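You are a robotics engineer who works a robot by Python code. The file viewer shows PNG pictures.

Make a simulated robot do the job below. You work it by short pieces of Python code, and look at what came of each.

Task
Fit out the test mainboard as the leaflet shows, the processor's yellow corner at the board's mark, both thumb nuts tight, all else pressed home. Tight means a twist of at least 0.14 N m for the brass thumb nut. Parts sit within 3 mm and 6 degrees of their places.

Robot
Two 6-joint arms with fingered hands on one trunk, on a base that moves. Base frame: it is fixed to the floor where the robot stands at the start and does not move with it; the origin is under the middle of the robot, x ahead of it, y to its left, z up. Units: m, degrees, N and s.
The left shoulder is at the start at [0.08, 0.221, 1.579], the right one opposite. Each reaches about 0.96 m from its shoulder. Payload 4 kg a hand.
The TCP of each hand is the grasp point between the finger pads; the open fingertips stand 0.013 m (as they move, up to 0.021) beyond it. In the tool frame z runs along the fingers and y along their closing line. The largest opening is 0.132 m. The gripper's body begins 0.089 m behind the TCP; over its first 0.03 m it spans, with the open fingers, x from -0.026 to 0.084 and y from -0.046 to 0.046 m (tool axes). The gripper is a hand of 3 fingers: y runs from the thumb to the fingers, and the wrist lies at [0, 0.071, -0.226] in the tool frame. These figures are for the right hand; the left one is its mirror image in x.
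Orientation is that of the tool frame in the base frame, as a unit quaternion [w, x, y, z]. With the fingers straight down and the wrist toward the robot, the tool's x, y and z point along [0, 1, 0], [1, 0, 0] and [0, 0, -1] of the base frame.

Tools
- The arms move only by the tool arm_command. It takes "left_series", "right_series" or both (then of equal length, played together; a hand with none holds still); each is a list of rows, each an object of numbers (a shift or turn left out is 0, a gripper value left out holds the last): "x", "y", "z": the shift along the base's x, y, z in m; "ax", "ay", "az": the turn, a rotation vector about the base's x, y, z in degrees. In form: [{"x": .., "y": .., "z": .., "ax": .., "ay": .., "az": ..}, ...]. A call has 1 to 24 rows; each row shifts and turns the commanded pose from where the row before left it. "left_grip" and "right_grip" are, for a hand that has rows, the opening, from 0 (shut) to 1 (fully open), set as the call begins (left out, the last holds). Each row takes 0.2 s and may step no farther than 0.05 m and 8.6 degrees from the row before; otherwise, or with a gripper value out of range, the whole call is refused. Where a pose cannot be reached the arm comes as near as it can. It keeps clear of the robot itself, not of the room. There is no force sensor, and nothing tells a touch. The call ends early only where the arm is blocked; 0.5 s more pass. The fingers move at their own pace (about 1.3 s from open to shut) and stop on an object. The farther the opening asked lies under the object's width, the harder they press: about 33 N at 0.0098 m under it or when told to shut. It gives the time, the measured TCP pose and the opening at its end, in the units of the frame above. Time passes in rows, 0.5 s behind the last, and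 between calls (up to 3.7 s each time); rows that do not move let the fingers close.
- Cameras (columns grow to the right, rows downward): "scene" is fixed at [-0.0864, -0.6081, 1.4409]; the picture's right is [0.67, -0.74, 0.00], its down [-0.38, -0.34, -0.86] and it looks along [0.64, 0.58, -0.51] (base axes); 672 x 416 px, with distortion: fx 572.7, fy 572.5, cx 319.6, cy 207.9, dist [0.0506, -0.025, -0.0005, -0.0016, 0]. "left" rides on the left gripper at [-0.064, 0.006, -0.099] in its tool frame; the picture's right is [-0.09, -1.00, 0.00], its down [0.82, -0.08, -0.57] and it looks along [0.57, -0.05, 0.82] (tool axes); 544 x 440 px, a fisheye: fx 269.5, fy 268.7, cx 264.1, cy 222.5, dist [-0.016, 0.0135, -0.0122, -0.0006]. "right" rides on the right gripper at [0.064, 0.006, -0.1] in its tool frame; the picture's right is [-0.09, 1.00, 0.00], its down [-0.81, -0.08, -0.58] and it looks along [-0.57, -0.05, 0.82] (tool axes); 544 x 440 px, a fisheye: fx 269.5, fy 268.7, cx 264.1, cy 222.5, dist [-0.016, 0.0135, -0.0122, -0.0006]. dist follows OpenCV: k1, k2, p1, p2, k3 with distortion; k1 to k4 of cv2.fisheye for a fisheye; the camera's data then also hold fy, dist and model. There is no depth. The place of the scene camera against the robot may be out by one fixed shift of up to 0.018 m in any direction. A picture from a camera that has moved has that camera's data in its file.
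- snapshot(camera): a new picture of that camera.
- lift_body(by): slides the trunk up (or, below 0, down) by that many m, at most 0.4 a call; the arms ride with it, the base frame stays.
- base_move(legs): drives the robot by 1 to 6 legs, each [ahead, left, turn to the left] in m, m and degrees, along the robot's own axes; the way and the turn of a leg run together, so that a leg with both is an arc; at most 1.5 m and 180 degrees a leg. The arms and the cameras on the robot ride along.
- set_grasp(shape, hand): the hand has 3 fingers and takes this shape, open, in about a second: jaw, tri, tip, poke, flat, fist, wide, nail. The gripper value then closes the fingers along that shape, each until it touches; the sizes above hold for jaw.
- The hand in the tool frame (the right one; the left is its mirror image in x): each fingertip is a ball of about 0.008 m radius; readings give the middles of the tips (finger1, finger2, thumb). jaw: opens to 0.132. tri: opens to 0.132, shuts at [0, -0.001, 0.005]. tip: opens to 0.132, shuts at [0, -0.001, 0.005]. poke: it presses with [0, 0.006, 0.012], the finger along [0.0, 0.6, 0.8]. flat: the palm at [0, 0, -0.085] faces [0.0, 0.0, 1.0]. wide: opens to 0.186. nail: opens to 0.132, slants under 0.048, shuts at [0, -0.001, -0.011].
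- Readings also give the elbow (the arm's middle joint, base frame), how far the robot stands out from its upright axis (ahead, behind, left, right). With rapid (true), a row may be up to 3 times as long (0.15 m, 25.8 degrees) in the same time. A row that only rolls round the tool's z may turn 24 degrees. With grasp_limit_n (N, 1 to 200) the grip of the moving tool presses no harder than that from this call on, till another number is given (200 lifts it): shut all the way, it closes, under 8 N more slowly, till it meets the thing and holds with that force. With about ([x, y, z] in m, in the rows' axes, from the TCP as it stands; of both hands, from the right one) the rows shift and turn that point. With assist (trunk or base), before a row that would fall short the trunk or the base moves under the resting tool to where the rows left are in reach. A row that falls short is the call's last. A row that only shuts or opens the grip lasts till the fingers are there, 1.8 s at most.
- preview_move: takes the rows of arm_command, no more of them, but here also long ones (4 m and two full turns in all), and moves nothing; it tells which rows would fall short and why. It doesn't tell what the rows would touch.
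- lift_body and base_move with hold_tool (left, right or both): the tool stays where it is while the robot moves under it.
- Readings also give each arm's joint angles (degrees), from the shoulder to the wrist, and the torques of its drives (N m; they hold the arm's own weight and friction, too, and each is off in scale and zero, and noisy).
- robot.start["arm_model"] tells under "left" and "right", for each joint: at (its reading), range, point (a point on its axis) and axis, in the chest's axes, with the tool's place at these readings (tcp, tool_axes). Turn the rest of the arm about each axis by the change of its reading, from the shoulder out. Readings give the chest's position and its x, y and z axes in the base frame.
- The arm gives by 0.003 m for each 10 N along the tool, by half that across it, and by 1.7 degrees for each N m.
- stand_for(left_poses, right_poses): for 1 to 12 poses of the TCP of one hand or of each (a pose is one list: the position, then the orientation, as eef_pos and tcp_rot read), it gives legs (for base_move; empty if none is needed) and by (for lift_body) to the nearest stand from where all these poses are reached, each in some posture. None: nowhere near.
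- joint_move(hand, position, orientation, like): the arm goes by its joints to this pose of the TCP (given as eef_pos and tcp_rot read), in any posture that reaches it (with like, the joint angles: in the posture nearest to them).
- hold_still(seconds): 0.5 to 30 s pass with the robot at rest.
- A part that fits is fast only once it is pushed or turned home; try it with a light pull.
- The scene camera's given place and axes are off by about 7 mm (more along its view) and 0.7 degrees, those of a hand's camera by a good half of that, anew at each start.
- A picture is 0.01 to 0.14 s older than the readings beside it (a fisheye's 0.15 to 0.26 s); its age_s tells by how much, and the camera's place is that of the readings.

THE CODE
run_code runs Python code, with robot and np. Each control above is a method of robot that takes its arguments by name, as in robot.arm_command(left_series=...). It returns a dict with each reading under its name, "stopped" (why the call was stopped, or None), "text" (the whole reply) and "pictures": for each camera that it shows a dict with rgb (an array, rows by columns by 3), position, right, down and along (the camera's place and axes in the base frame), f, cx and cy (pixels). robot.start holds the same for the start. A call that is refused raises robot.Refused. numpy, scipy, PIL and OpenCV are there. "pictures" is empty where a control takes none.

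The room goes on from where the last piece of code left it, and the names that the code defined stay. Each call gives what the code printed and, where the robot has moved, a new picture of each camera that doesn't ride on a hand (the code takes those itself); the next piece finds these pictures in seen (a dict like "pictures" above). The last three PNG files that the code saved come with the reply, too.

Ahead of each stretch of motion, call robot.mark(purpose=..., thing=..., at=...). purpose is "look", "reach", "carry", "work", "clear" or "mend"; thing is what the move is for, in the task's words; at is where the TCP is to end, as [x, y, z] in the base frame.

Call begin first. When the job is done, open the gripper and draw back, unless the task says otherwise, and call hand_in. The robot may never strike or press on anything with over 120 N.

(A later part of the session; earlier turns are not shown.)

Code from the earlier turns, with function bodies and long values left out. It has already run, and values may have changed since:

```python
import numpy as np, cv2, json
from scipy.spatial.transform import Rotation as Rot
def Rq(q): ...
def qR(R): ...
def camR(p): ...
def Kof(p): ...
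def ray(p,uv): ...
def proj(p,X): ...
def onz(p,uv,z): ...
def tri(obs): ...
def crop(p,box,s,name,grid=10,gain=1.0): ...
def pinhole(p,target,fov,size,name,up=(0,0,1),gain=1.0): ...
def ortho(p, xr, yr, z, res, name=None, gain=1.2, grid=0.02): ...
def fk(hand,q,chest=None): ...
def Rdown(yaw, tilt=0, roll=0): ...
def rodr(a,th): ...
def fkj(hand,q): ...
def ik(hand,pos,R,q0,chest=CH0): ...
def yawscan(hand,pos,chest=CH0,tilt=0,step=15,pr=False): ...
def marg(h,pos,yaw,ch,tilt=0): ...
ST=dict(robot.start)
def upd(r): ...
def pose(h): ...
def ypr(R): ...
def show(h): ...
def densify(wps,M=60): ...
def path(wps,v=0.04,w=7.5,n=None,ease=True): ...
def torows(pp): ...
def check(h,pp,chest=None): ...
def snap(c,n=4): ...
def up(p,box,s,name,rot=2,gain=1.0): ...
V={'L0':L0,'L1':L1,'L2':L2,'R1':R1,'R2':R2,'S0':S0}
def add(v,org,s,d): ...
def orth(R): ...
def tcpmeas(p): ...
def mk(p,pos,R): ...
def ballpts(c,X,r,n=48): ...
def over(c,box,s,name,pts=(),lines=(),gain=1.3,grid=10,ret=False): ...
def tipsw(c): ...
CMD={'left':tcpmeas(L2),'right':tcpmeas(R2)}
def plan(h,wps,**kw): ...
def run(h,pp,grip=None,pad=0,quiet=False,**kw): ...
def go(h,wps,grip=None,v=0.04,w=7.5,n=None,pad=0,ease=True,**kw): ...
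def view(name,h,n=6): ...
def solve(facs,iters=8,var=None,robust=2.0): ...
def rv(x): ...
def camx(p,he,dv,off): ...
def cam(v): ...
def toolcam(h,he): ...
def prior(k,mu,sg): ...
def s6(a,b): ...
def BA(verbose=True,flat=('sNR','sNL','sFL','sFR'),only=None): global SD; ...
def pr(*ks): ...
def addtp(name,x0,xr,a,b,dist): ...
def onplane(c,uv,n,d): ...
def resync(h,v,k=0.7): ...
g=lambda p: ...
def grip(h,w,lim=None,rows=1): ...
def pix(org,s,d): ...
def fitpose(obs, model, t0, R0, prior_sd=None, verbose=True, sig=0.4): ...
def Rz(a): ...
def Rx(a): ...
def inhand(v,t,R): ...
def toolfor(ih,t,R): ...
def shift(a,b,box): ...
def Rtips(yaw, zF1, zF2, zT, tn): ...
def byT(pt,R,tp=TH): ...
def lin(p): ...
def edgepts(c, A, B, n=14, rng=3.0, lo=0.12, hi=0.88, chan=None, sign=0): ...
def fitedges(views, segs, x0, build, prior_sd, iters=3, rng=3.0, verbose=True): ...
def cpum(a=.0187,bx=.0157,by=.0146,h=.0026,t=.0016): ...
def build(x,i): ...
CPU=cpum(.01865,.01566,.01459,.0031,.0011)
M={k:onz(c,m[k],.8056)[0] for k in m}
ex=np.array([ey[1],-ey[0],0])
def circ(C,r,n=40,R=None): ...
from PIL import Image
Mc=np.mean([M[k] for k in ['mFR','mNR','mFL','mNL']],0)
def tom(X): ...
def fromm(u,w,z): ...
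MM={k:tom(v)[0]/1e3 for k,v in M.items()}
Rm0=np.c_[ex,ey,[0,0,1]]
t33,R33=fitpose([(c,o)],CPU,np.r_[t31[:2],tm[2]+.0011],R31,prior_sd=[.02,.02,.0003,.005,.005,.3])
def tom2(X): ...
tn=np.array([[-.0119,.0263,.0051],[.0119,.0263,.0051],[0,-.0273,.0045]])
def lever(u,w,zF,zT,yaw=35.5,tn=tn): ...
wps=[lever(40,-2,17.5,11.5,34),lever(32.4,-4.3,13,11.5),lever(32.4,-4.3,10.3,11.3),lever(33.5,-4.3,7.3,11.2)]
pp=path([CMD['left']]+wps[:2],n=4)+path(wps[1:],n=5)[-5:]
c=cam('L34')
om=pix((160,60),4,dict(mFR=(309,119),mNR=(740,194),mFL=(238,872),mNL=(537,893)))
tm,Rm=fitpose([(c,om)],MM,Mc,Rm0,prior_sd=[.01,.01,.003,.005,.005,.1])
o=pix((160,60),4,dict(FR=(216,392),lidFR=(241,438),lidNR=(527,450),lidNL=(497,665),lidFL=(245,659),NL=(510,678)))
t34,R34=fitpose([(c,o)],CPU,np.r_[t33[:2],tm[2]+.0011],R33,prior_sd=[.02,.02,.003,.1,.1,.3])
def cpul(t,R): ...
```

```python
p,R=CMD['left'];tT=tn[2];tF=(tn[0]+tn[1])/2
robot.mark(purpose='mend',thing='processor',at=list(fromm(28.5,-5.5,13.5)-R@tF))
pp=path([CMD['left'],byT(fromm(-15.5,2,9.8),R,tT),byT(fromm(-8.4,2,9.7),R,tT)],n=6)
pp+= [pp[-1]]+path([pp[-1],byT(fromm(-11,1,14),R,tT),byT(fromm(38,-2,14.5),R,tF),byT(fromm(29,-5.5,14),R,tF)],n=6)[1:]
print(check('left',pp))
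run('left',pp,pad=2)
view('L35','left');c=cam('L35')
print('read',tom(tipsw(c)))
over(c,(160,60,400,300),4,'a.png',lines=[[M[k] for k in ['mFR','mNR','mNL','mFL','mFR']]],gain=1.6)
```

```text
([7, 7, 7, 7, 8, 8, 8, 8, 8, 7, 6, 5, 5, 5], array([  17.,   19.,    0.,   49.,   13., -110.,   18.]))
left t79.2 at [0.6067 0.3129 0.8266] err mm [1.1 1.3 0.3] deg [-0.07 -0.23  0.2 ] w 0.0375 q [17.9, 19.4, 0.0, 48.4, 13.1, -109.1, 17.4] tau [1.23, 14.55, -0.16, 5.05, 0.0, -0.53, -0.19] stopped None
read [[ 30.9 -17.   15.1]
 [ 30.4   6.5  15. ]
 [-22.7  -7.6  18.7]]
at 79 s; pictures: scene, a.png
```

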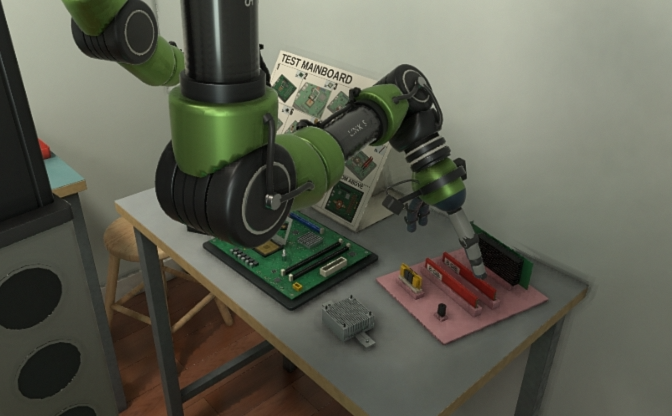

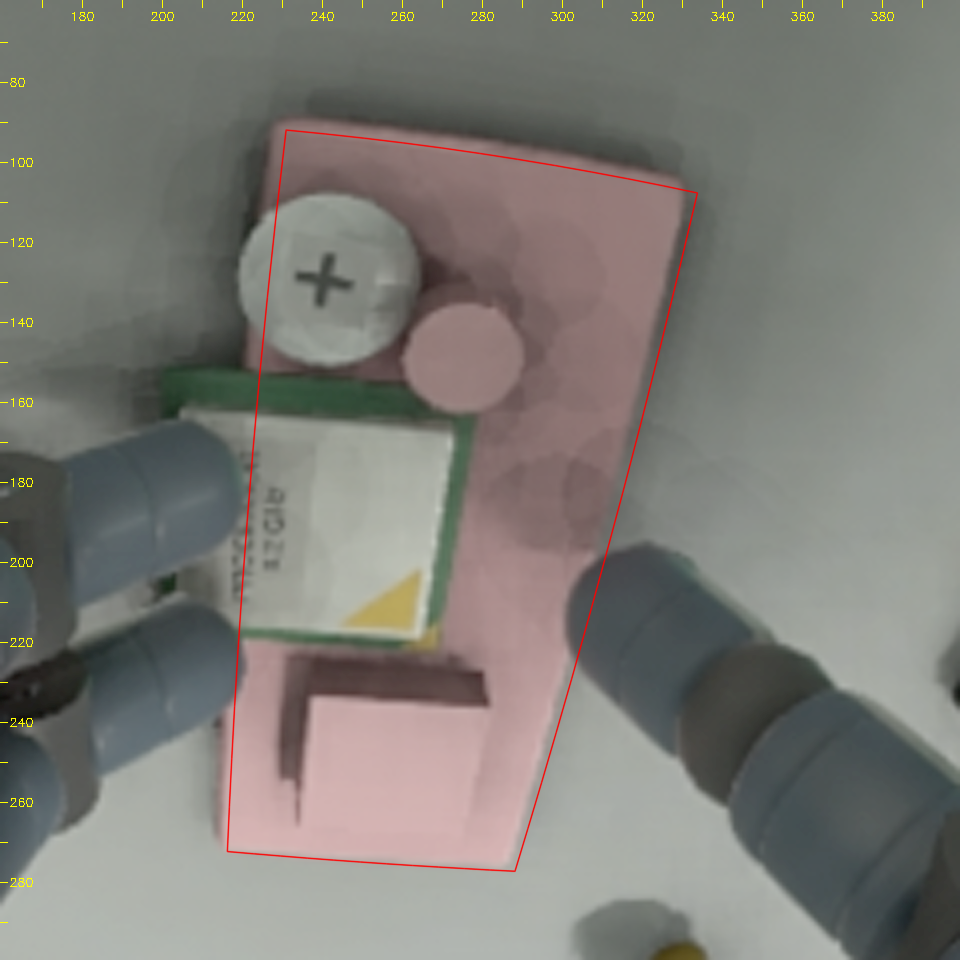

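```python
om=pix((160,60),4,dict(mFR=(274,119),mNR=(687,186),mFL=(218,843),mNL=(508,864)))
tm,Rm=fitpose([(c,om)],MM,Mc,Rm0,prior_sd=[.01,.01,.003,.005,.005,.1])
o=pix((160,60),4,dict(FR=(162,367),lidFR=(180,408),lidNR=(455,433),lidNL=(421,638),NL=(436,652),NR=(478,397)))
del o['NR']
t35,R35=fitpose([(c,o)],CPU,np.r_[t33[:2],tm[2]+.0015],R33,prior_sd=[.02,.02,.001,.005,.005,.3])
print('cpu',tom2(t35),'corners',tom2([t35+R35@CPU[k] for k in ['FR','FL','NR','NL']]))
print('tips',tom2(tipsw(c)))
over(c,(170,130,330,260),7,'a.png',lines=cpul(t35,R35)+[[tm+Rm@MM[k] for k in ['mFR','mNR','mNL','mFL','mFR']]],pts=[tipsw(c)],gain=1.6)
```

```text
t [0.6009 0.3157 0.805 ] ypr [32.47  0.06 -0.09] sd [0.2  0.21 0.37] [0.25 0.26 0.14] rms px 0.26
t [0.6165 0.3179 0.8078] ypr [33.36 -0.35  0.09] sd [0.22 0.26 0.57] [0.29 0.28 0.29] rms px 0.28
cpu [[14.4 -6.5  2.8]] corners [[ 33.3 -24.9   2.9]
 [ 32.7  12.4   3. ]
 [ -4.  -25.5   2.6]
 [ -4.6  11.8   2.7]]
tips [[ 29.6 -16.2  15.7]
 [ 29.    7.3  15.6]
 [-24.   -6.8  19.3]]
at 79 s; pictures: a.png
```

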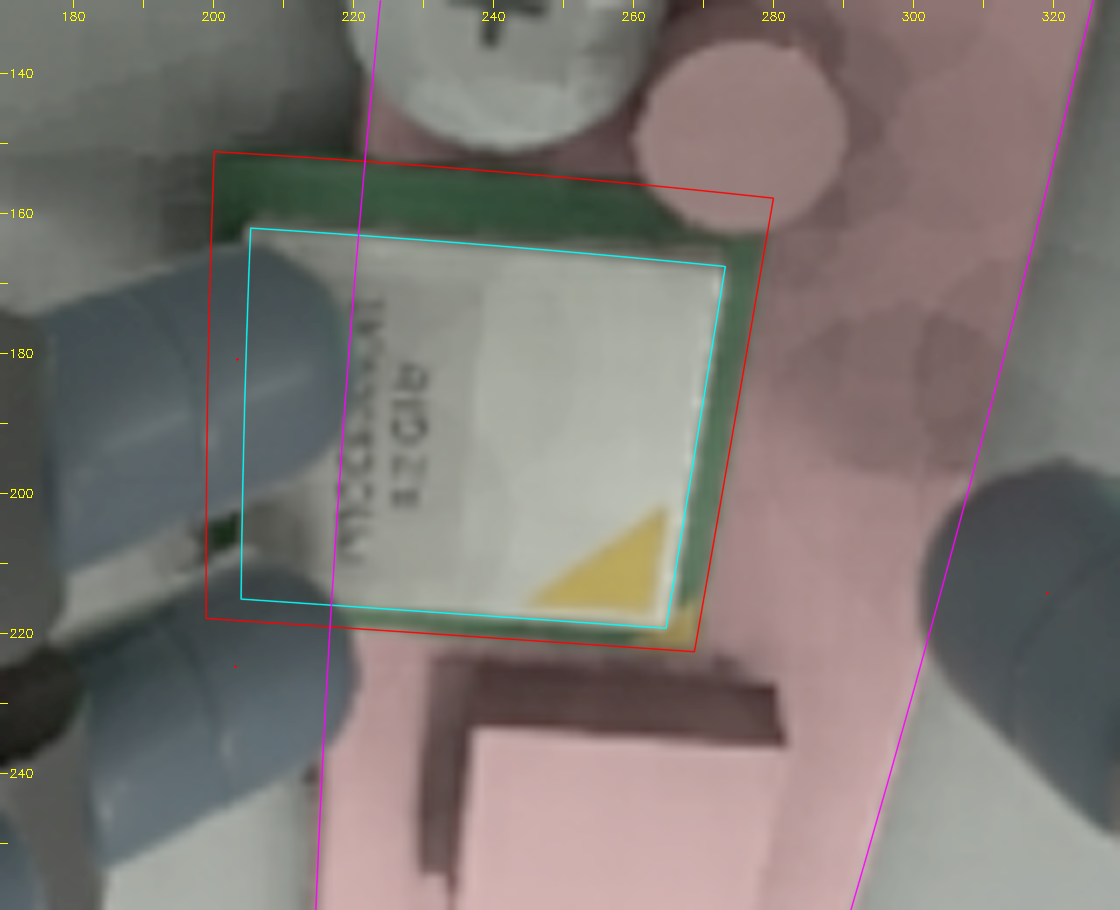

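```python
robot.mark(purpose='mend',thing='processor',at=list(fromm(32,-7,7.7)-R@tF))
pp=[CMD['left']]+[byT(fromm(u,w,z),R,tF) for u,w,z in [(29,-6.5,12.5),(29.2,-7,11.2),(29.8,-7,10.2),(30.6,-7,9.3),(31.4,-7,8.5),(32,-7,7.8)]]
run('left',pp,pad=2)
view('L36','left');c=cam('L36')
print('read',tom(tipsw(c)))
over(c,(160,60,400,300),4,'a.png',lines=[[M[k] for k in ['mFR','mNR','mNL','mFL','mFR']]],gain=1.6)
```

```text
left t81.2 at [0.6101 0.3125 0.8211] err mm [1.2 0.6 1. ] deg [ 0.08 -0.44  0.2 ] w 0.0373 q [17.7, 20.7, 0.0, 45.2, 13.0, -107.1, 17.1] tau [1.3, 12.91, 0.74, 3.86, 0.17, -0.61, -0.21] stopped None
read [[ 33.8 -18.7   8.5]
 [ 34.    5.5   8.2]
 [-19.8  -9.3  12. ]]
at 81 s; pictures: scene, a.png
```

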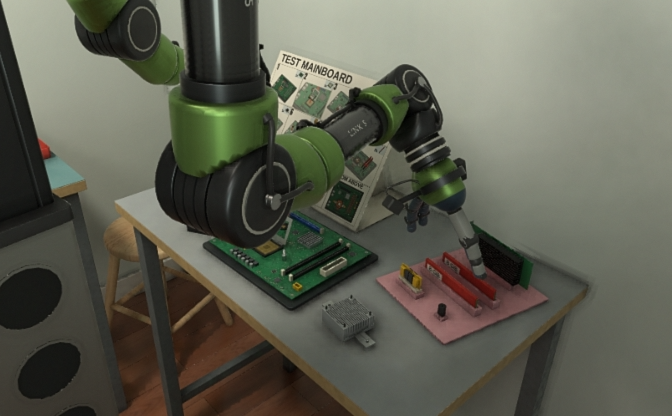

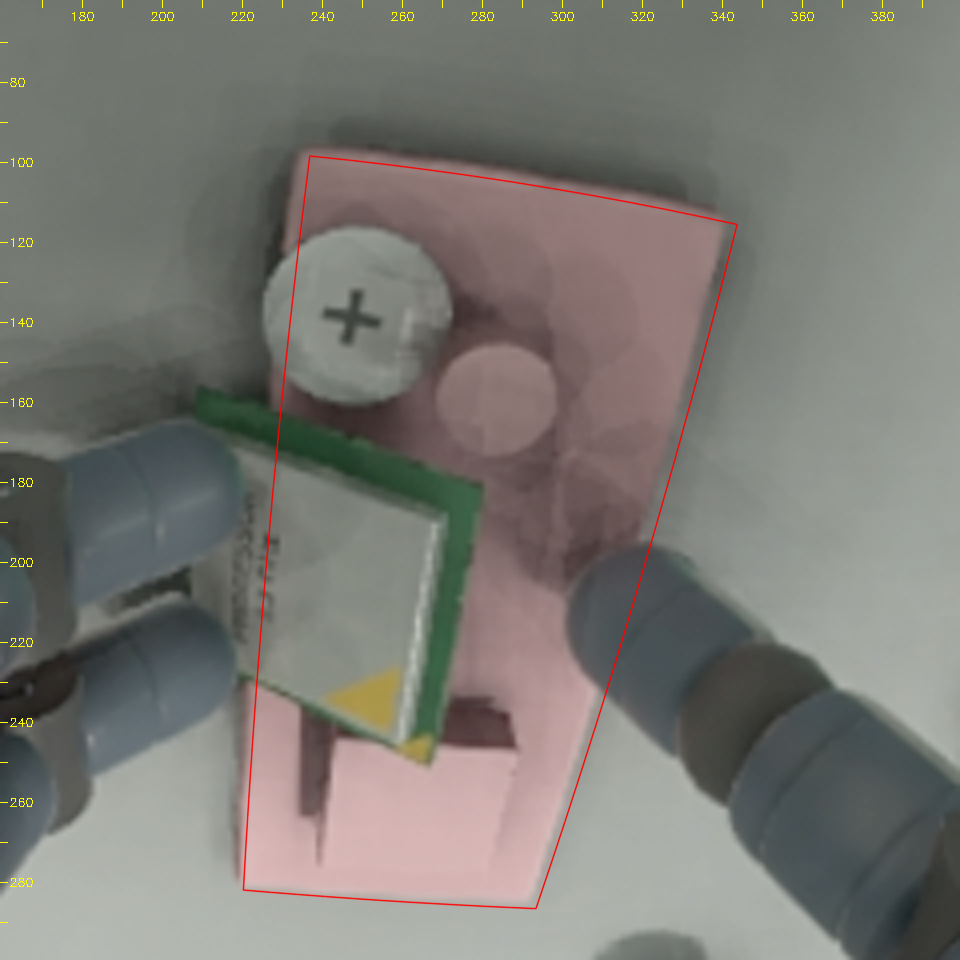

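```python
om=pix((160,60),4,dict(mFR=(298,150),mNR=(727,219),mFL=(238,881),mNL=(529,901)))
tm,Rm=fitpose([(c,om)],MM,Mc,Rm0,prior_sd=[.01,.01,.003,.005,.005,.1])
o=pix((160,60),4,dict(FRb=(198,386),NR=(483,486),NL=(433,768),lidNR=(437,514),lidNL=(397,742)))
t36,R36=fitpose([(c,o)],CPU,t35+[0,0,.004],R35@rv([0,.45,0]),prior_sd=[.02,.02,.02,.05,.5,.3])
print('cpu',tom2(t36),'corners',tom2([t36+R36@CPU[k] for k in ['FRb','FLb','NRb','NLb']]))
print('tips',tom2(tipsw(c)),ST['left_fingertips'])
over(c,(170,130,330,260),7,'a.png',lines=cpul(t36,R36)+[[tm+Rm@MM[k] for k in ['mFR','mNR','mNL','mFL','mFR']]],pts=[tipsw(c)],gain=1.6)
```

```text
t [0.6003 0.3159 0.8045] ypr [32.6   0.13 -0.25] sd [0.18 0.15 0.37] [0.3  0.26 0.13] rms px 0.19
t [0.6181 0.3196 0.8118] ypr [34.3  31.69  2.89] sd [0.24 0.43 0.68] [1.25 0.74 0.8 ] rms px 0.50
cpu [[16.9 -6.6  7.3]] corners [[ 32.3 -24.6  -4.3]
 [ 32.2  12.6  -2.5]
 [  0.5 -25.7  15.2]
 [  0.4  11.6  17. ]]
tips [[ 32.8 -18.5   9.6]
 [ 33.    5.8   9.4]
 [-20.8  -9.   13. ]] [[-0.0119, 0.0258, 0.0053], [0.0123, 0.0273, 0.0055], [0.0005, -0.0273, 0.0047]]
at 81 s; pictures: a.png
```

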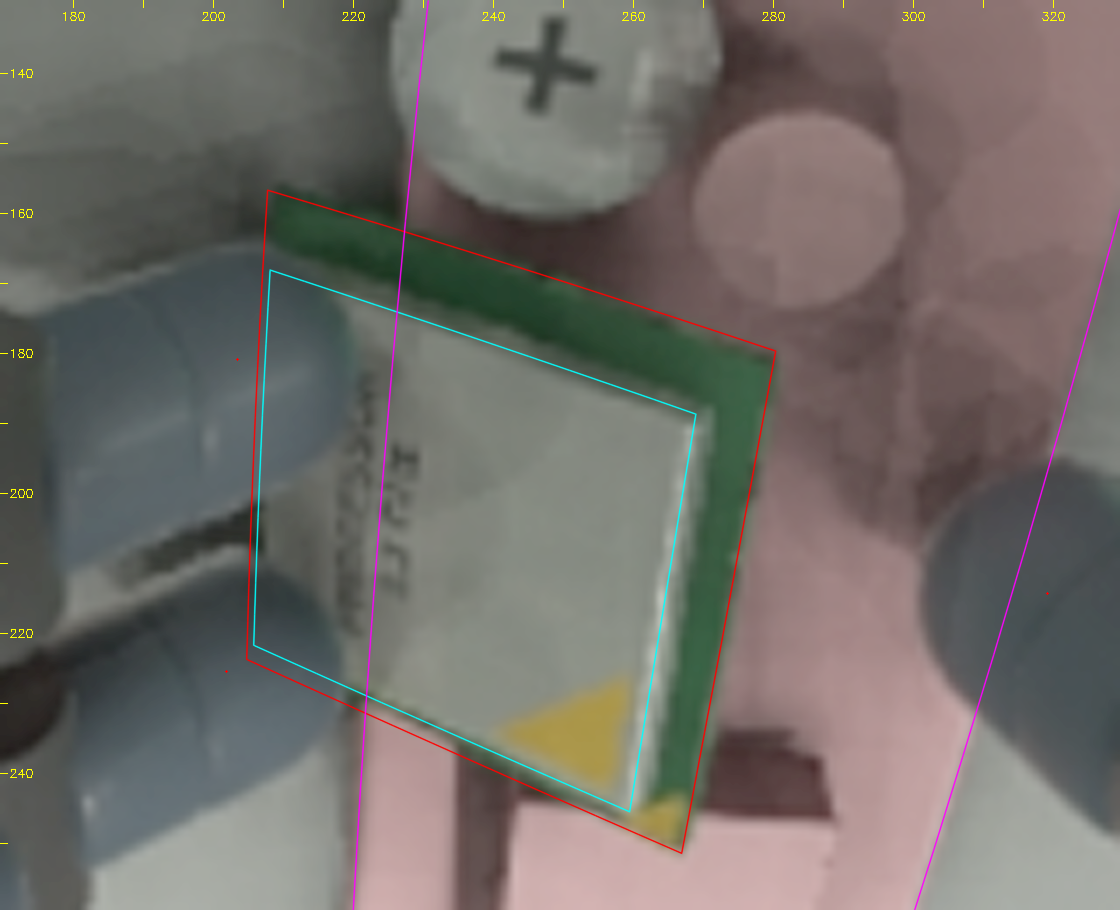

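```python
p,R=CMD['left'];f0=p+R@tF
R2=Rdown(35.5,-2,0)
print(Rot.from_matrix(R2@R.T).as_rotvec(degrees=True))
robot.mark(purpose='reach',thing='processor',at=list(f0-R2@tF))
run('left',[CMD['left'],byT(f0,R2,tF)]+[byT(f0+ex*0.0004*i,R2,tF) for i in range(1,7)],grip=0.019,pad=2,grasp_limit_n=3)
view('L37','left');c=cam('L37')
print('read',tom(tipsw(c)),ST['left_fingertips'])
over(c,(160,60,400,300),4,'a.png',lines=[[M[k] for k in ['mFR','mNR','mNL','mFL','mFR']]],gain=1.6)
```

```text
[ 8.89050928e-01 -1.24640343e+00 -2.72584852e-15]
left t83.1 at [0.6127 0.3128 0.8203] err mm [ 1.9 -0.3  0.9] deg [-0.2  -0.02  0.25] w 0.025 q [17.5, 19.9, 0.0, 46.7, 12.7, -106.6, 17.4] tau [0.78, 13.33, 0.23, 4.62, 0.16, -0.65, -0.21] stopped None
read [[ 30.6 -20.2   9.3]
 [ 30.5   4.2   9.4]
 [ -7.5 -10.5  12.3]] [[-0.0121, 0.0209, 0.0048], [0.0123, 0.0221, 0.0046], [-0.0002, -0.0167, 0.0031]]
at 83 s; pictures: scene, a.png
```

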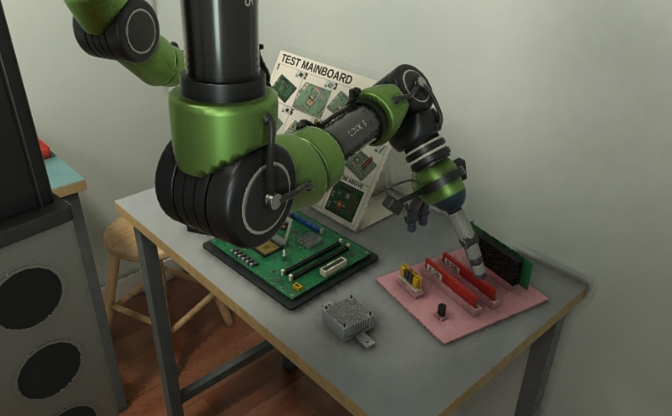

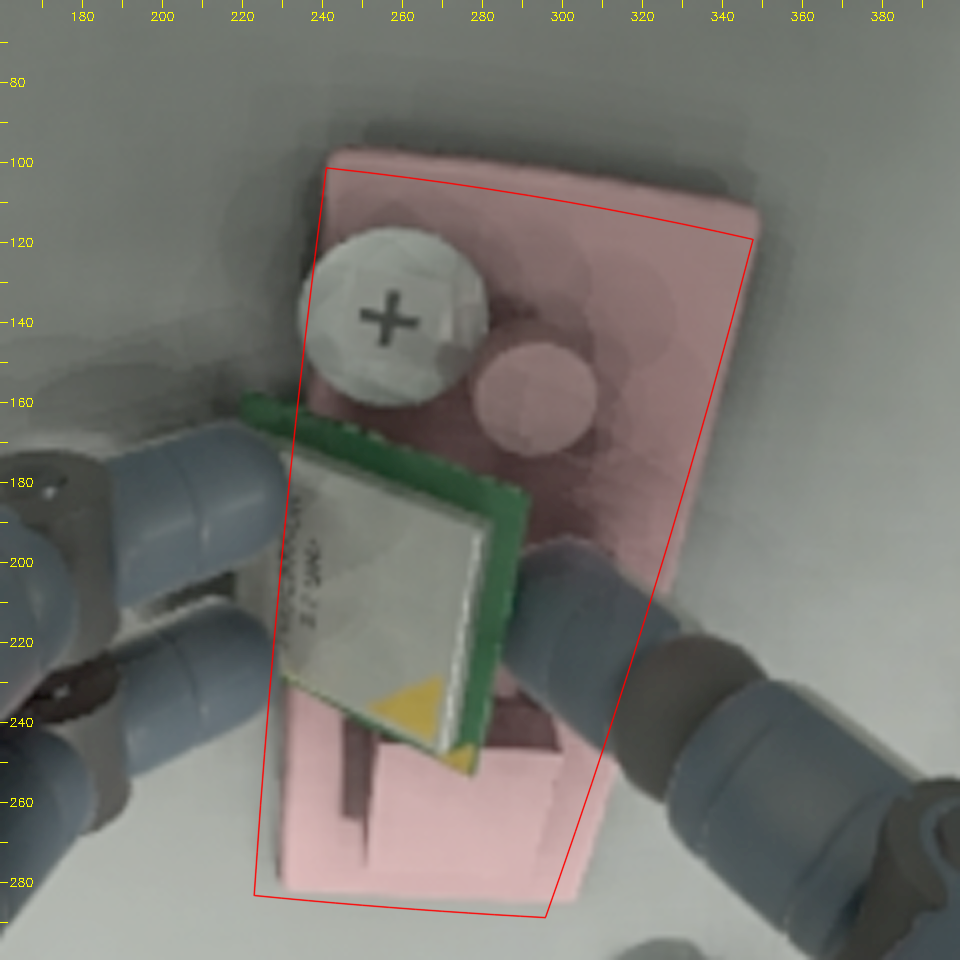

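```python
om=pix((160,60),4,dict(mFR=(332,149),mNR=(761,208),mFL=(284,891),mNL=(575,901)))
tm,Rm=fitpose([(c,om)],MM,Mc,Rm0,prior_sd=[.01,.01,.003,.005,.005,.1])
o=pix((160,60),4,dict(FRb=(243,392),NR=(530,493),NL=(474,776),lidNR=(484,524),lidNL=(440,753)))
t37,R37=fitpose([(c,o)],CPU,t36,R36,prior_sd=[.02,.02,.02,.05,.5,.3])
print('cpu',tom2(t37),'corners',tom2([t37+R37@CPU[k] for k in ['FRb','FLb','NRb','NLb']]))
print('tips',tom2(tipsw(c)),ST['left_fingertips'])
print(ST['text'])
over(c,(180,130,340,260),7,'a.png',lines=cpul(t37,R37)+[[tm+Rm@MM[k] for k in ['mFR','mNR','mNL','mFL','mFR']]],pts=[tipsw(c)],gain=1.6)
```

```text
t [0.5988 0.312  0.8052] ypr [34.68 -0.17  0.17] sd [0.18 0.14 0.4 ] [0.3  0.27 0.15] rms px 0.27
t [0.6157 0.3167 0.8125] ypr [34.84 32.45  2.63] sd [0.24 0.35 0.56] [1.05 0.65 0.68] rms px 0.30
cpu [[16.7 -5.7  7.3]] corners [[ 31.4 -24.3  -4.4]
 [ 32.2  13.   -3. ]
 [ -0.1 -24.3  15.7]
 [  0.8  12.9  17.1]]
tips [[ 32.4 -18.6   9.7]
 [ 33.1   5.8   9.7]
 [ -5.3  -7.4  12.8]] [[-0.0121, 0.0209, 0.0048], [0.0123, 0.0221, 0.0046], [-0.0002, -0.0167, 0.0031]]
time: 83.1
left_eef_pos: [0.6127, 0.3128, 0.8203]
left_tcp_rot: [-0.007, 0.456, 0.89, -0.017]
left_width: 0.025
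left_shape: jaw
left_fingertips: [[-0.0121, 0.0209, 0.0048], [0.0123, 0.0221, 0.0046], [-0.0002, -0.0167, 0.0031]]
left_joint angles: [17.5, 19.9, 0.0, 46.7, 12.7, -106.6, 17.4]
left_joint torques: [0.78, 13.33, 0.23, 4.62, 0.16, -0.65, -0.21]
left_elbow: [0.3867, 0.2684, 1.2134]
right_eef_pos: [0.5697, -0.2673, 0.9478]
right_tcp_rot: [0.131, 0.174, 0.976, -0.022]
right_width: 0.132
right_shape: jaw
right_fingertips: [[0.0112, 0.0734, 0.005], [-0.0116, 0.0743, 0.0049], [0.0002, -0.0755, 0.0043]]
right_joint angles: [-7.5, -11.4, 0.0, 105.4, -42.2, -99.8, -62.2]
right_joint torques: [-0.74, 4.0, -2.46, 8.92, -0.61, -0.06, 0.5]
right_elbow: [0.1955, -0.2255, 1.1805]
left joints allow a turn about the tool's z of: [190.0, -150.0]
trunk travel left (down, up): [-0.806, 0.034]
robot x, y, heading: [0.1491, -0.0014, -0.1]
stands out: [0.587, 0.29, 0.417, 0.352]
chest position: [0.1548, 0.0013, 1.555]
chest axes: [[1.0, -0.0014, -0.0019], [0.0014, 1.0, -0.0003], [0.0019, 0.0003, 1.0]]
at 83 s; pictures: a.png
```

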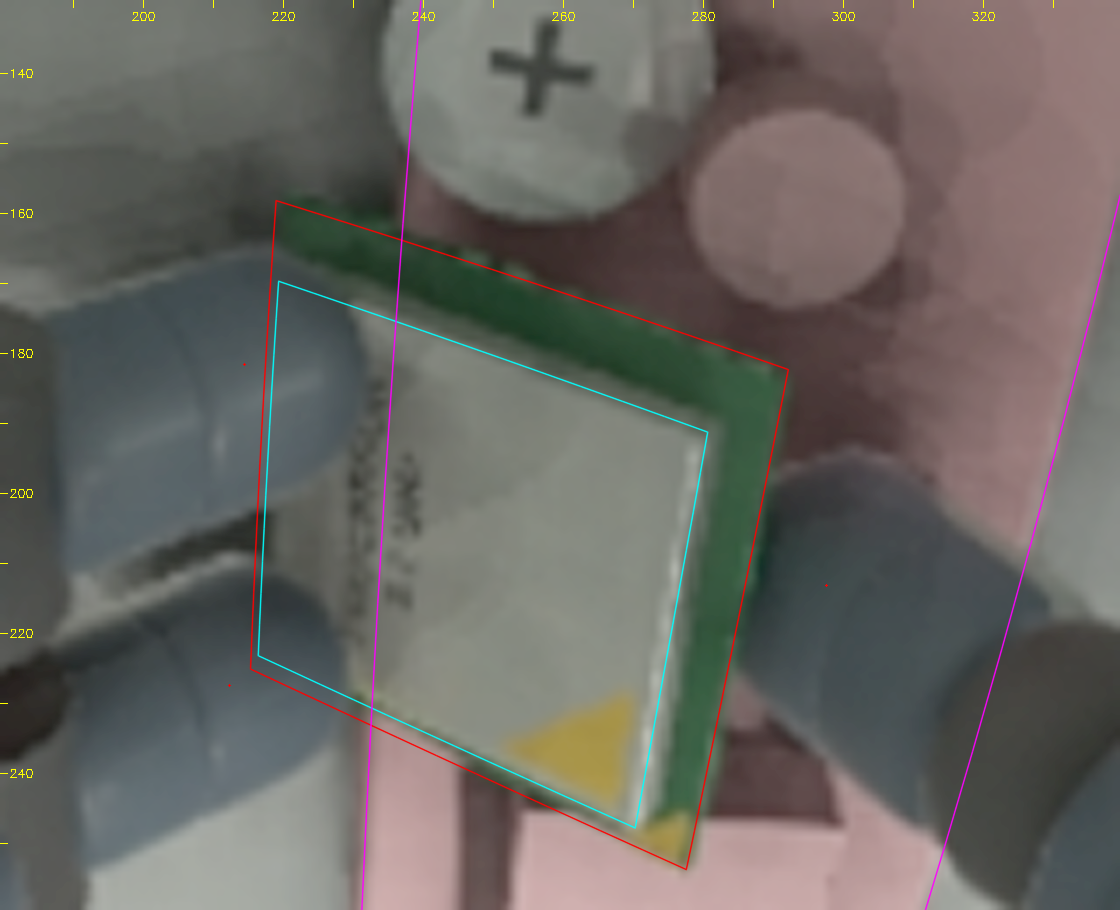

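```python
p,R=CMD['left'];e2=Rm[:,0].copy();e2[2]=0
robot.mark(purpose='reach',thing='processor',at=list(p+e2*.007))
go('left',[(p+e2*.007+[0,0,-.0005],R)],n=6,pad=2,ease=False)
view('L38','left');c=cam('L38')
print('read',tom2(tipsw(c)),ST['left_fingertips'])
over(c,(160,60,400,300),4,'a.png',lines=[[tm+Rm@MM[k] for k in ['mFR','mNR','mNL','mFL','mFR']]],gain=1.6)
```

```text
left t85.3 at [0.617  0.317  0.8189] err mm [ 0.5 -0.1 -0. ] deg [-0.05  0.03  0.24] w 0.02 q [17.9, 21.6, 0.0, 43.8, 12.5, -105.6, 16.8] tau [1.11, 14.91, 0.14, 5.05, 0.01, -0.53, -0.12] stopped None
read [[ 35.  -17.9   8.2]
 [ 35.4   6.6   8.4]
 [ -1.2  -5.2   9.6]] [[-0.0124, 0.0171, 0.0047], [0.012, 0.0179, 0.0043], [0.0009, -0.0189, 0.0046]]
at 86 s; pictures: scene, a.png
```

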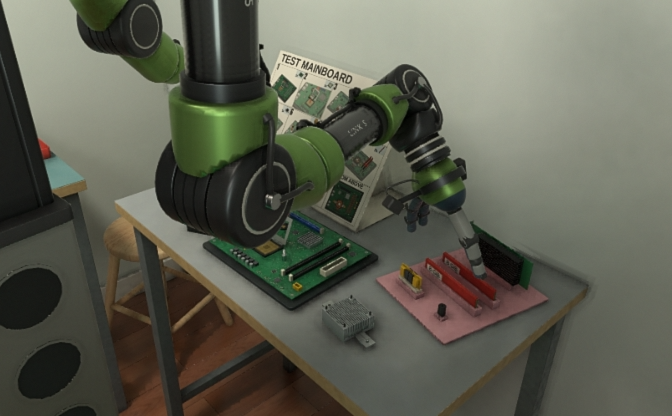

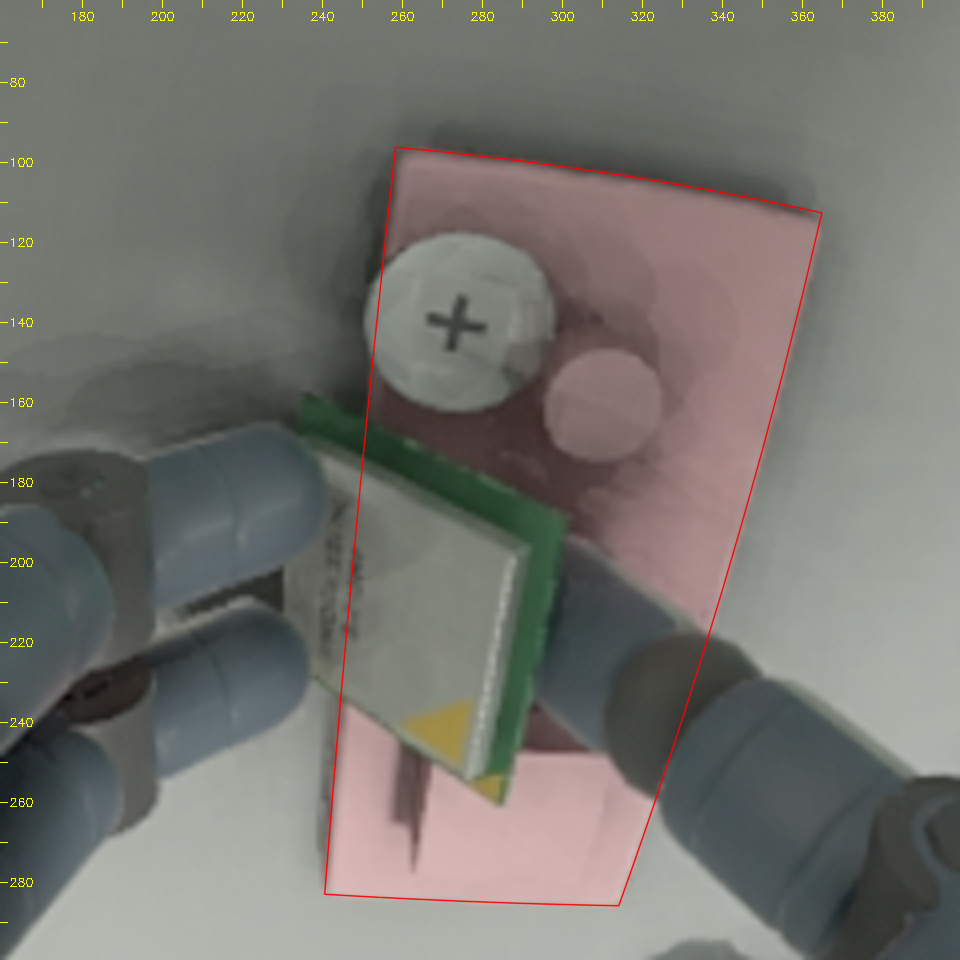

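```python
om=pix((160,60),4,dict(mFR=(395,152),mNR=(820,216),mFL=(325,893),mNL=(617,904)))
tm,Rm=fitpose([(c,om)],MM,Mc,Rm0,prior_sd=[.01,.01,.003,.005,.005,.1])
o=pix((160,60),4,dict(FRb=(304,390),NRb=(571,516),NL=(500,807),lidNR=(517,550),lidNL=(468,784)))
t38,R38=fitpose([(c,o)],CPU,t37,R37,prior_sd=[.02,.02,.02,.05,.5,.3])
print('cpu',tom2(t38),'corners',tom2([t38+R38@CPU[k] for k in ['FRb','FLb','NRb','NLb']]))
print('tips',tom2(tipsw(c)),'in cpu frame',((np.array(tipsw(c))-t38)@R38*1e3).round(1))
over(c,(180,140,340,270),7,'a.png',lines=cpul(t38,R38)+[[tm+Rm@MM[k] for k in ['mFR','mNR','mNL','mFL','mFR']]],pts=[tipsw(c)],gain=1.6)
Image.fromarray(V['L38']['rgb']).resize((1088,880),Image.LANCZOS).save('b.png')
```

```text
t [0.5984 0.3124 0.8046] ypr [ 3.472e+01 -6.000e-02 -3.000e-02] sd [0.16 0.12 0.32] [0.22 0.26 0.11] rms px 0.09
t [0.6172 0.3176 0.8148] ypr [34.37 43.81  1.11] sd [0.28 0.29 0.64] [0.73 0.62 0.46] rms px 0.41
cpu [[18.4 -6.4 10.2]] corners [[ 30.7 -25.1  -3.8]
 [ 31.5  12.2  -3.3]
 [  3.8 -25.   22. ]
 [  4.6  12.3  22.6]]
tips [[ 35.  -18.5   8.7]
 [ 35.4   5.9   9. ]
 [ -1.2  -5.8  10.1]] in cpu frame [[ 13.1 -11.7  10.7]
 [ 13.   12.7  10.7]
 [-14.1   0.2 -13.6]]
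at 86 s; pictures: a.png, b.png
```

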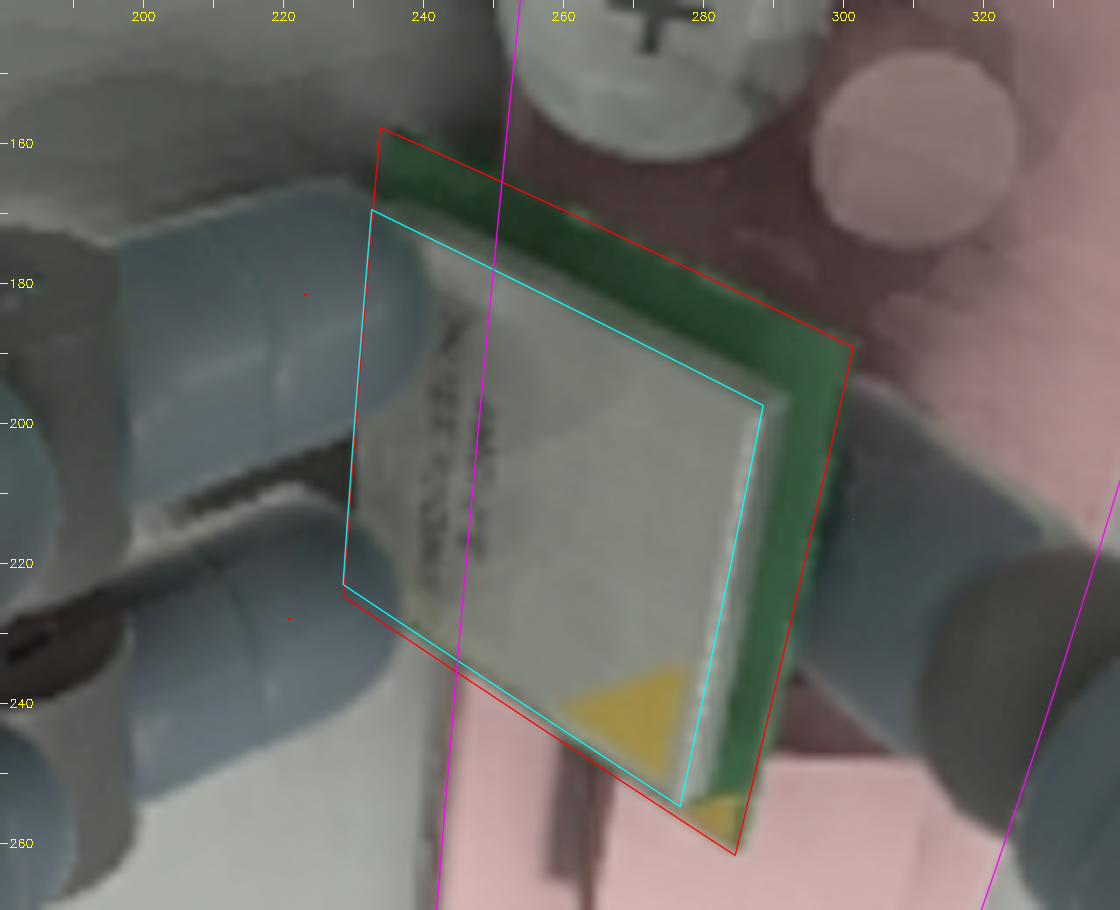

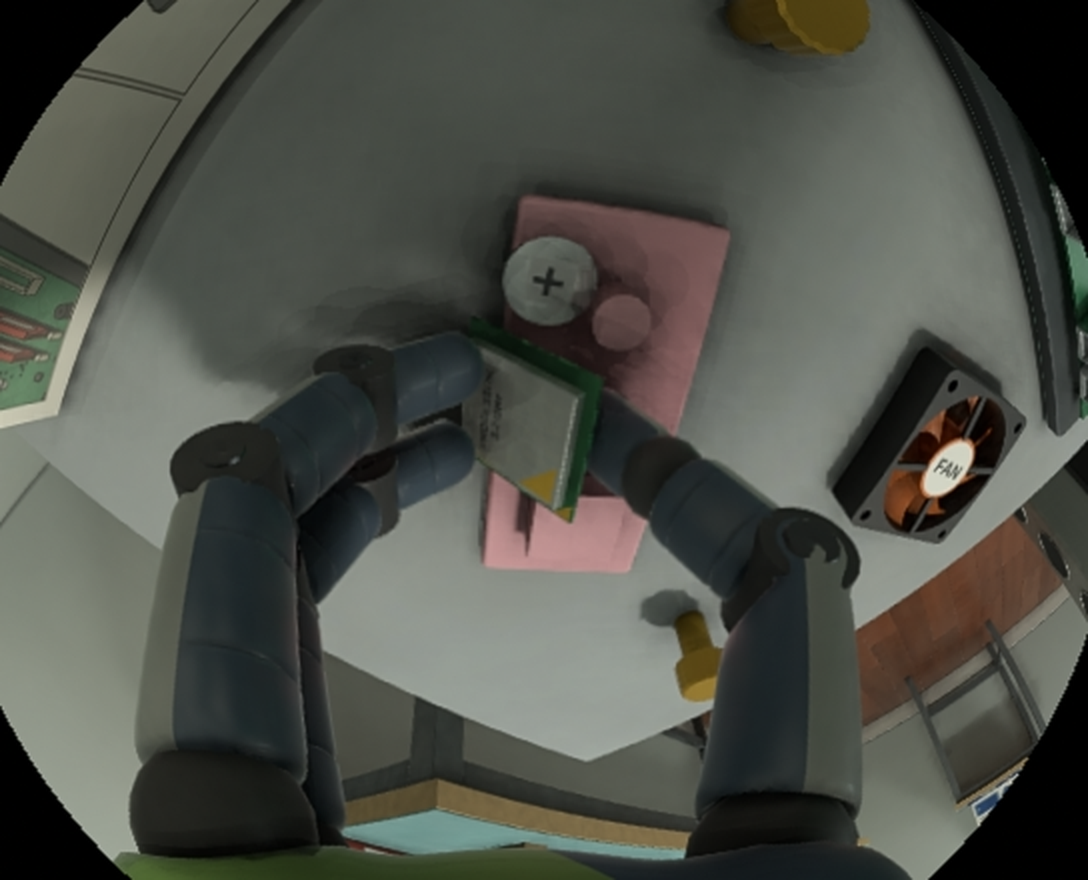

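```python
tT=np.array([0,-.0187,.0045]);tF=np.array([0,.0177,.0048])
p,R=CMD['left'];T0=p+R@tT
e2=Rm[:,0].copy();e2[2]=0;e2/=np.linalg.norm(e2);f2=np.cross([0,0,1],e2)
print(tom2(T0))
# thumb offsets (du,dw,dz) against its present place, by tilt
tl=np.array([-2,10,26,40]);du=np.array([0,1.9,4.2,7.8]);dz=np.array([0,1.0,1.6,1.6])
s=np.linspace(0,1,13);s=0.5*s+0.5*(3*s**2-2*s**3)
pp=[]
for a in -2+42*s:
    k=(a+2)/42
    pp.append(byT(T0+e2*np.interp(a,tl,du)/1e3-f2*k*.0005+[0,0,np.interp(a,tl,dz)/1e3],Rdown(35.5-k*.9,a,0),tT))
print(check('left',pp),robot.preview_move(left_series=torows(pp))['text'])
robot.mark(purpose='reach',thing='processor',at=list(pp[-1][0]))
run('left',pp,pad=2)
view('L39','left');c=cam('L39')
print('read',tom2(tipsw(c)),ST['left_fingertips'])
over(c,(160,60,400,300),4,'a.png',lines=[[tm+Rm@MM[k] for k in ['mFR','mNR','mNL','mFL','mFR']]],gain=1.6)
```

```text
[[-1.2 -6.8 10.4]]
([9, 9, 10, 11, 13, 16, 19, 22, 26, 30, 34, 37, 39], array([  8.,  -7.,   0.,  82.,  -0., -75.,  27.])) every row is in reach
left fingertips at the last pose, as now bent (base frame): [[0.638, 0.317, 0.84], [0.625, 0.337, 0.84], [0.608, 0.311, 0.817]]
left t88.4 at [0.618  0.3172 0.833 ] err mm [0.7 0.5 0.9] deg [-0.26  0.02 -0.04] w 0.0201 q [8.6, -6.9, 0.0, 81.8, 0.3, -74.7, 26.0] tau [1.93, 6.35, 0.57, 7.03, -0.29, 0.23, -0.16] stopped None
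read [[ 35.  -19.3  35.6]
 [ 35.4   5.1  36.3]
 [  6.8  -6.6  13.1]] [[-0.0124, 0.0171, 0.0047], [0.012, 0.0179, 0.0043], [0.0004, -0.0189, 0.0038]]
at 88 s; pictures: scene, a.png
```

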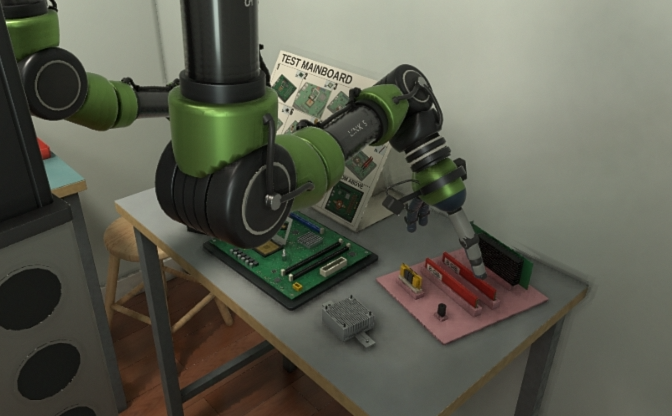

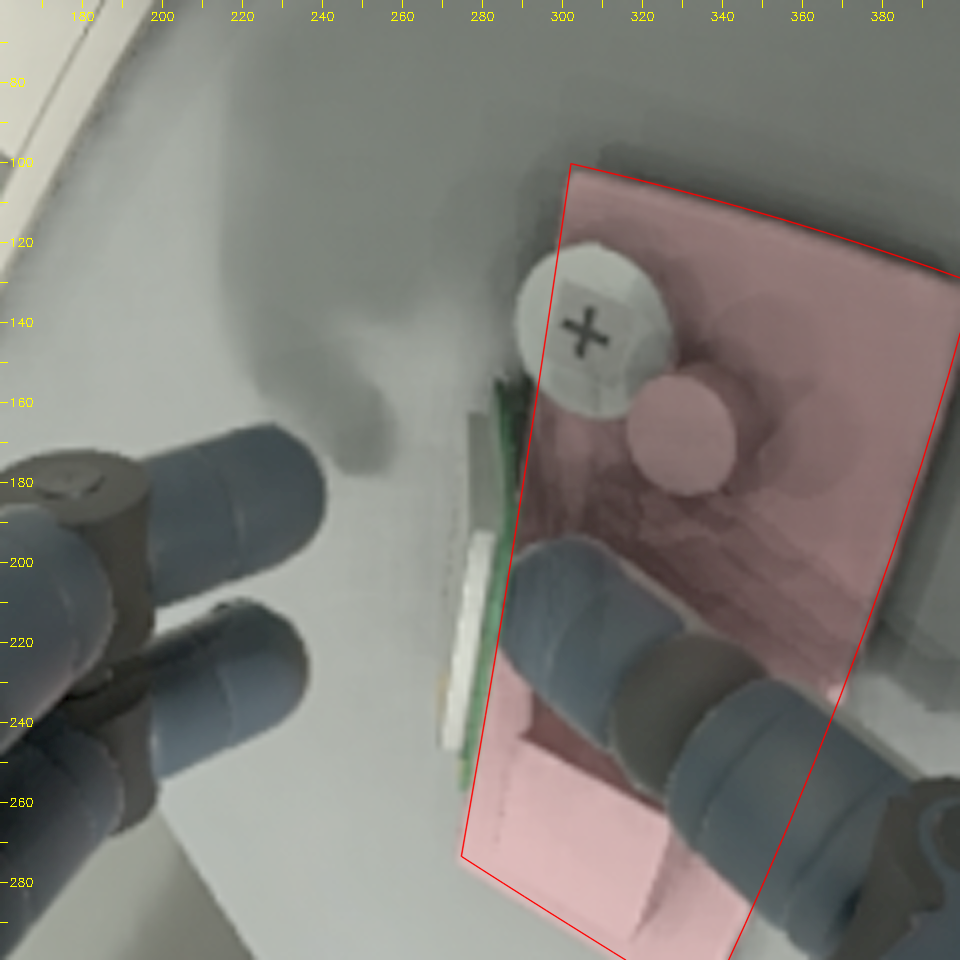

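```python
o=pix((160,60),4,dict(FR=(495,377),lidFR=(470,413),lidNR=(476,532),lidNL=(441,747),NL=(459,790),lidNRb=(495,534),lidNLb=(461,750)))
t39,R39=fitpose([(c,o)],CPU,t38,R38,prior_sd=[.02,.02,.02,.05,.5,.3])
print('cpu',tom2(t39),'corners',tom2([t39+R39@CPU[k] for k in ['FRb','FLb','NRb','NLb']]))
print('tips',tom2(tipsw(c)),'in cpu frame',((np.array(tipsw(c))-t39)@R39*1e3).round(1))
print((R39.T@c['tcp'][1]).round(3))
over(c,(210,140,350,270),8,'a.png',lines=cpul(t39,R39),pts=[tipsw(c)],gain=1.6)
```

```text
t [0.6183 0.3202 0.8159] ypr [33.05 52.02 -0.28] sd [0.13 0.43 0.46] [1.21 0.52 0.73] rms px 0.58
cpu [[20.8 -5.  11.2]] corners [[ 30.9 -23.9  -4.2]
 [ 31.9  13.4  -4.2]
 [  8.  -23.2  25.3]
 [  9.   14.   25.2]]
tips [[ 35.  -19.3  35.6]
 [ 35.4   5.1  36.3]
 [  6.8  -6.6  13.1]] in cpu frame [[-10.3 -14.1  26.4]
 [-11.   10.3  26.7]
 [-10.1  -2.   -9.8]]
[[-0.013 -0.034  0.999]
 [ 1.     0.019  0.014]
 [-0.019  0.999  0.034]]
at 88 s; pictures: a.png
```

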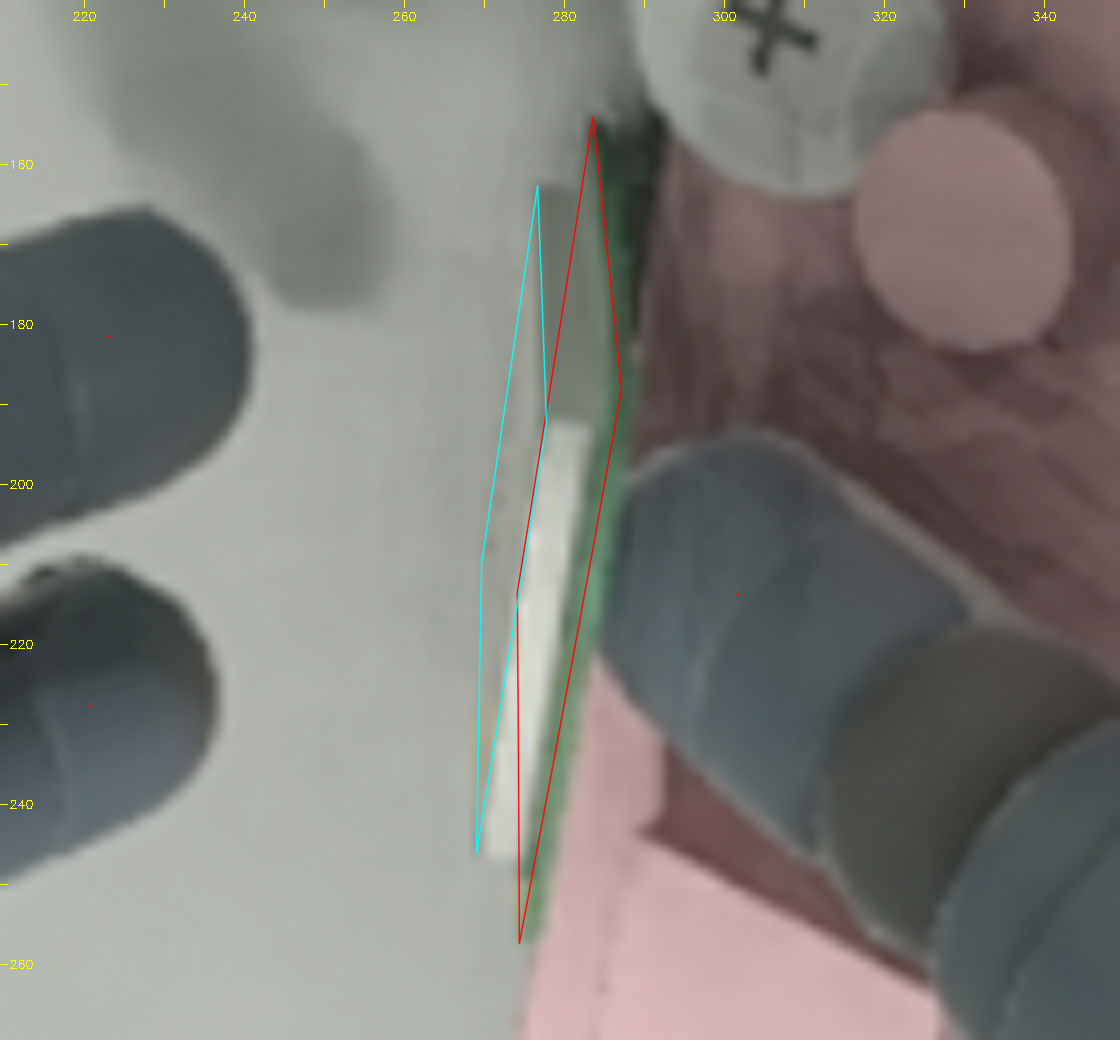

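```python
p,R=CMD['left']
d=-R[:,1]*.0065+R[:,2]*.0012+R[:,0]*.0017
R2=R@Rot.from_euler('x',3.5,degrees=True).as_matrix()
print(R2[:,2],Rdown(34.6,36.5,0)[:,2])
pp=[(p,R)]*2+[(p+d*k,Rdown(34.6,40-3.5*k,0)) for k in (.1,.3,.5,.7,.9,1)]
robot.mark(purpose='reach',thing='processor',at=list(pp[-1][0]))
run('left',pp,grip=0,pad=3,grasp_limit_n=7)
view('L40','left');c=cam('L40')
print('read',tom2(tipsw(c)),ST['left_fingertips'])
over(c,(210,140,350,270),8,'a.png',pts=[tipsw(c)],gain=1.6)
```

```text
[ 0.48962027  0.3377664  -0.80385686] [ 0.48962027  0.3377664  -0.80385686]
left t91.2 at [0.6144 0.3168 0.8296] err mm [1.5 1.1 2.6] deg [-0.16  0.01  0.02] w 0.0031 q [9.6, -5.9, 0.0, 80.9, 1.7, -78.1, 24.6] tau [1.9, 5.91, 0.43, 5.7, -0.34, -0.19, -0.06] stopped None
read [[ 26.  -17.5  26.3]
 [ 26.5   6.6  25.4]
 [ 10.9  -5.8  17.5]] [[-0.012, 0.0091, 0.0045], [0.0121, 0.009, 0.0055], [-0.0003, -0.0082, 0.0026]]
at 91 s; pictures: scene, a.png
```

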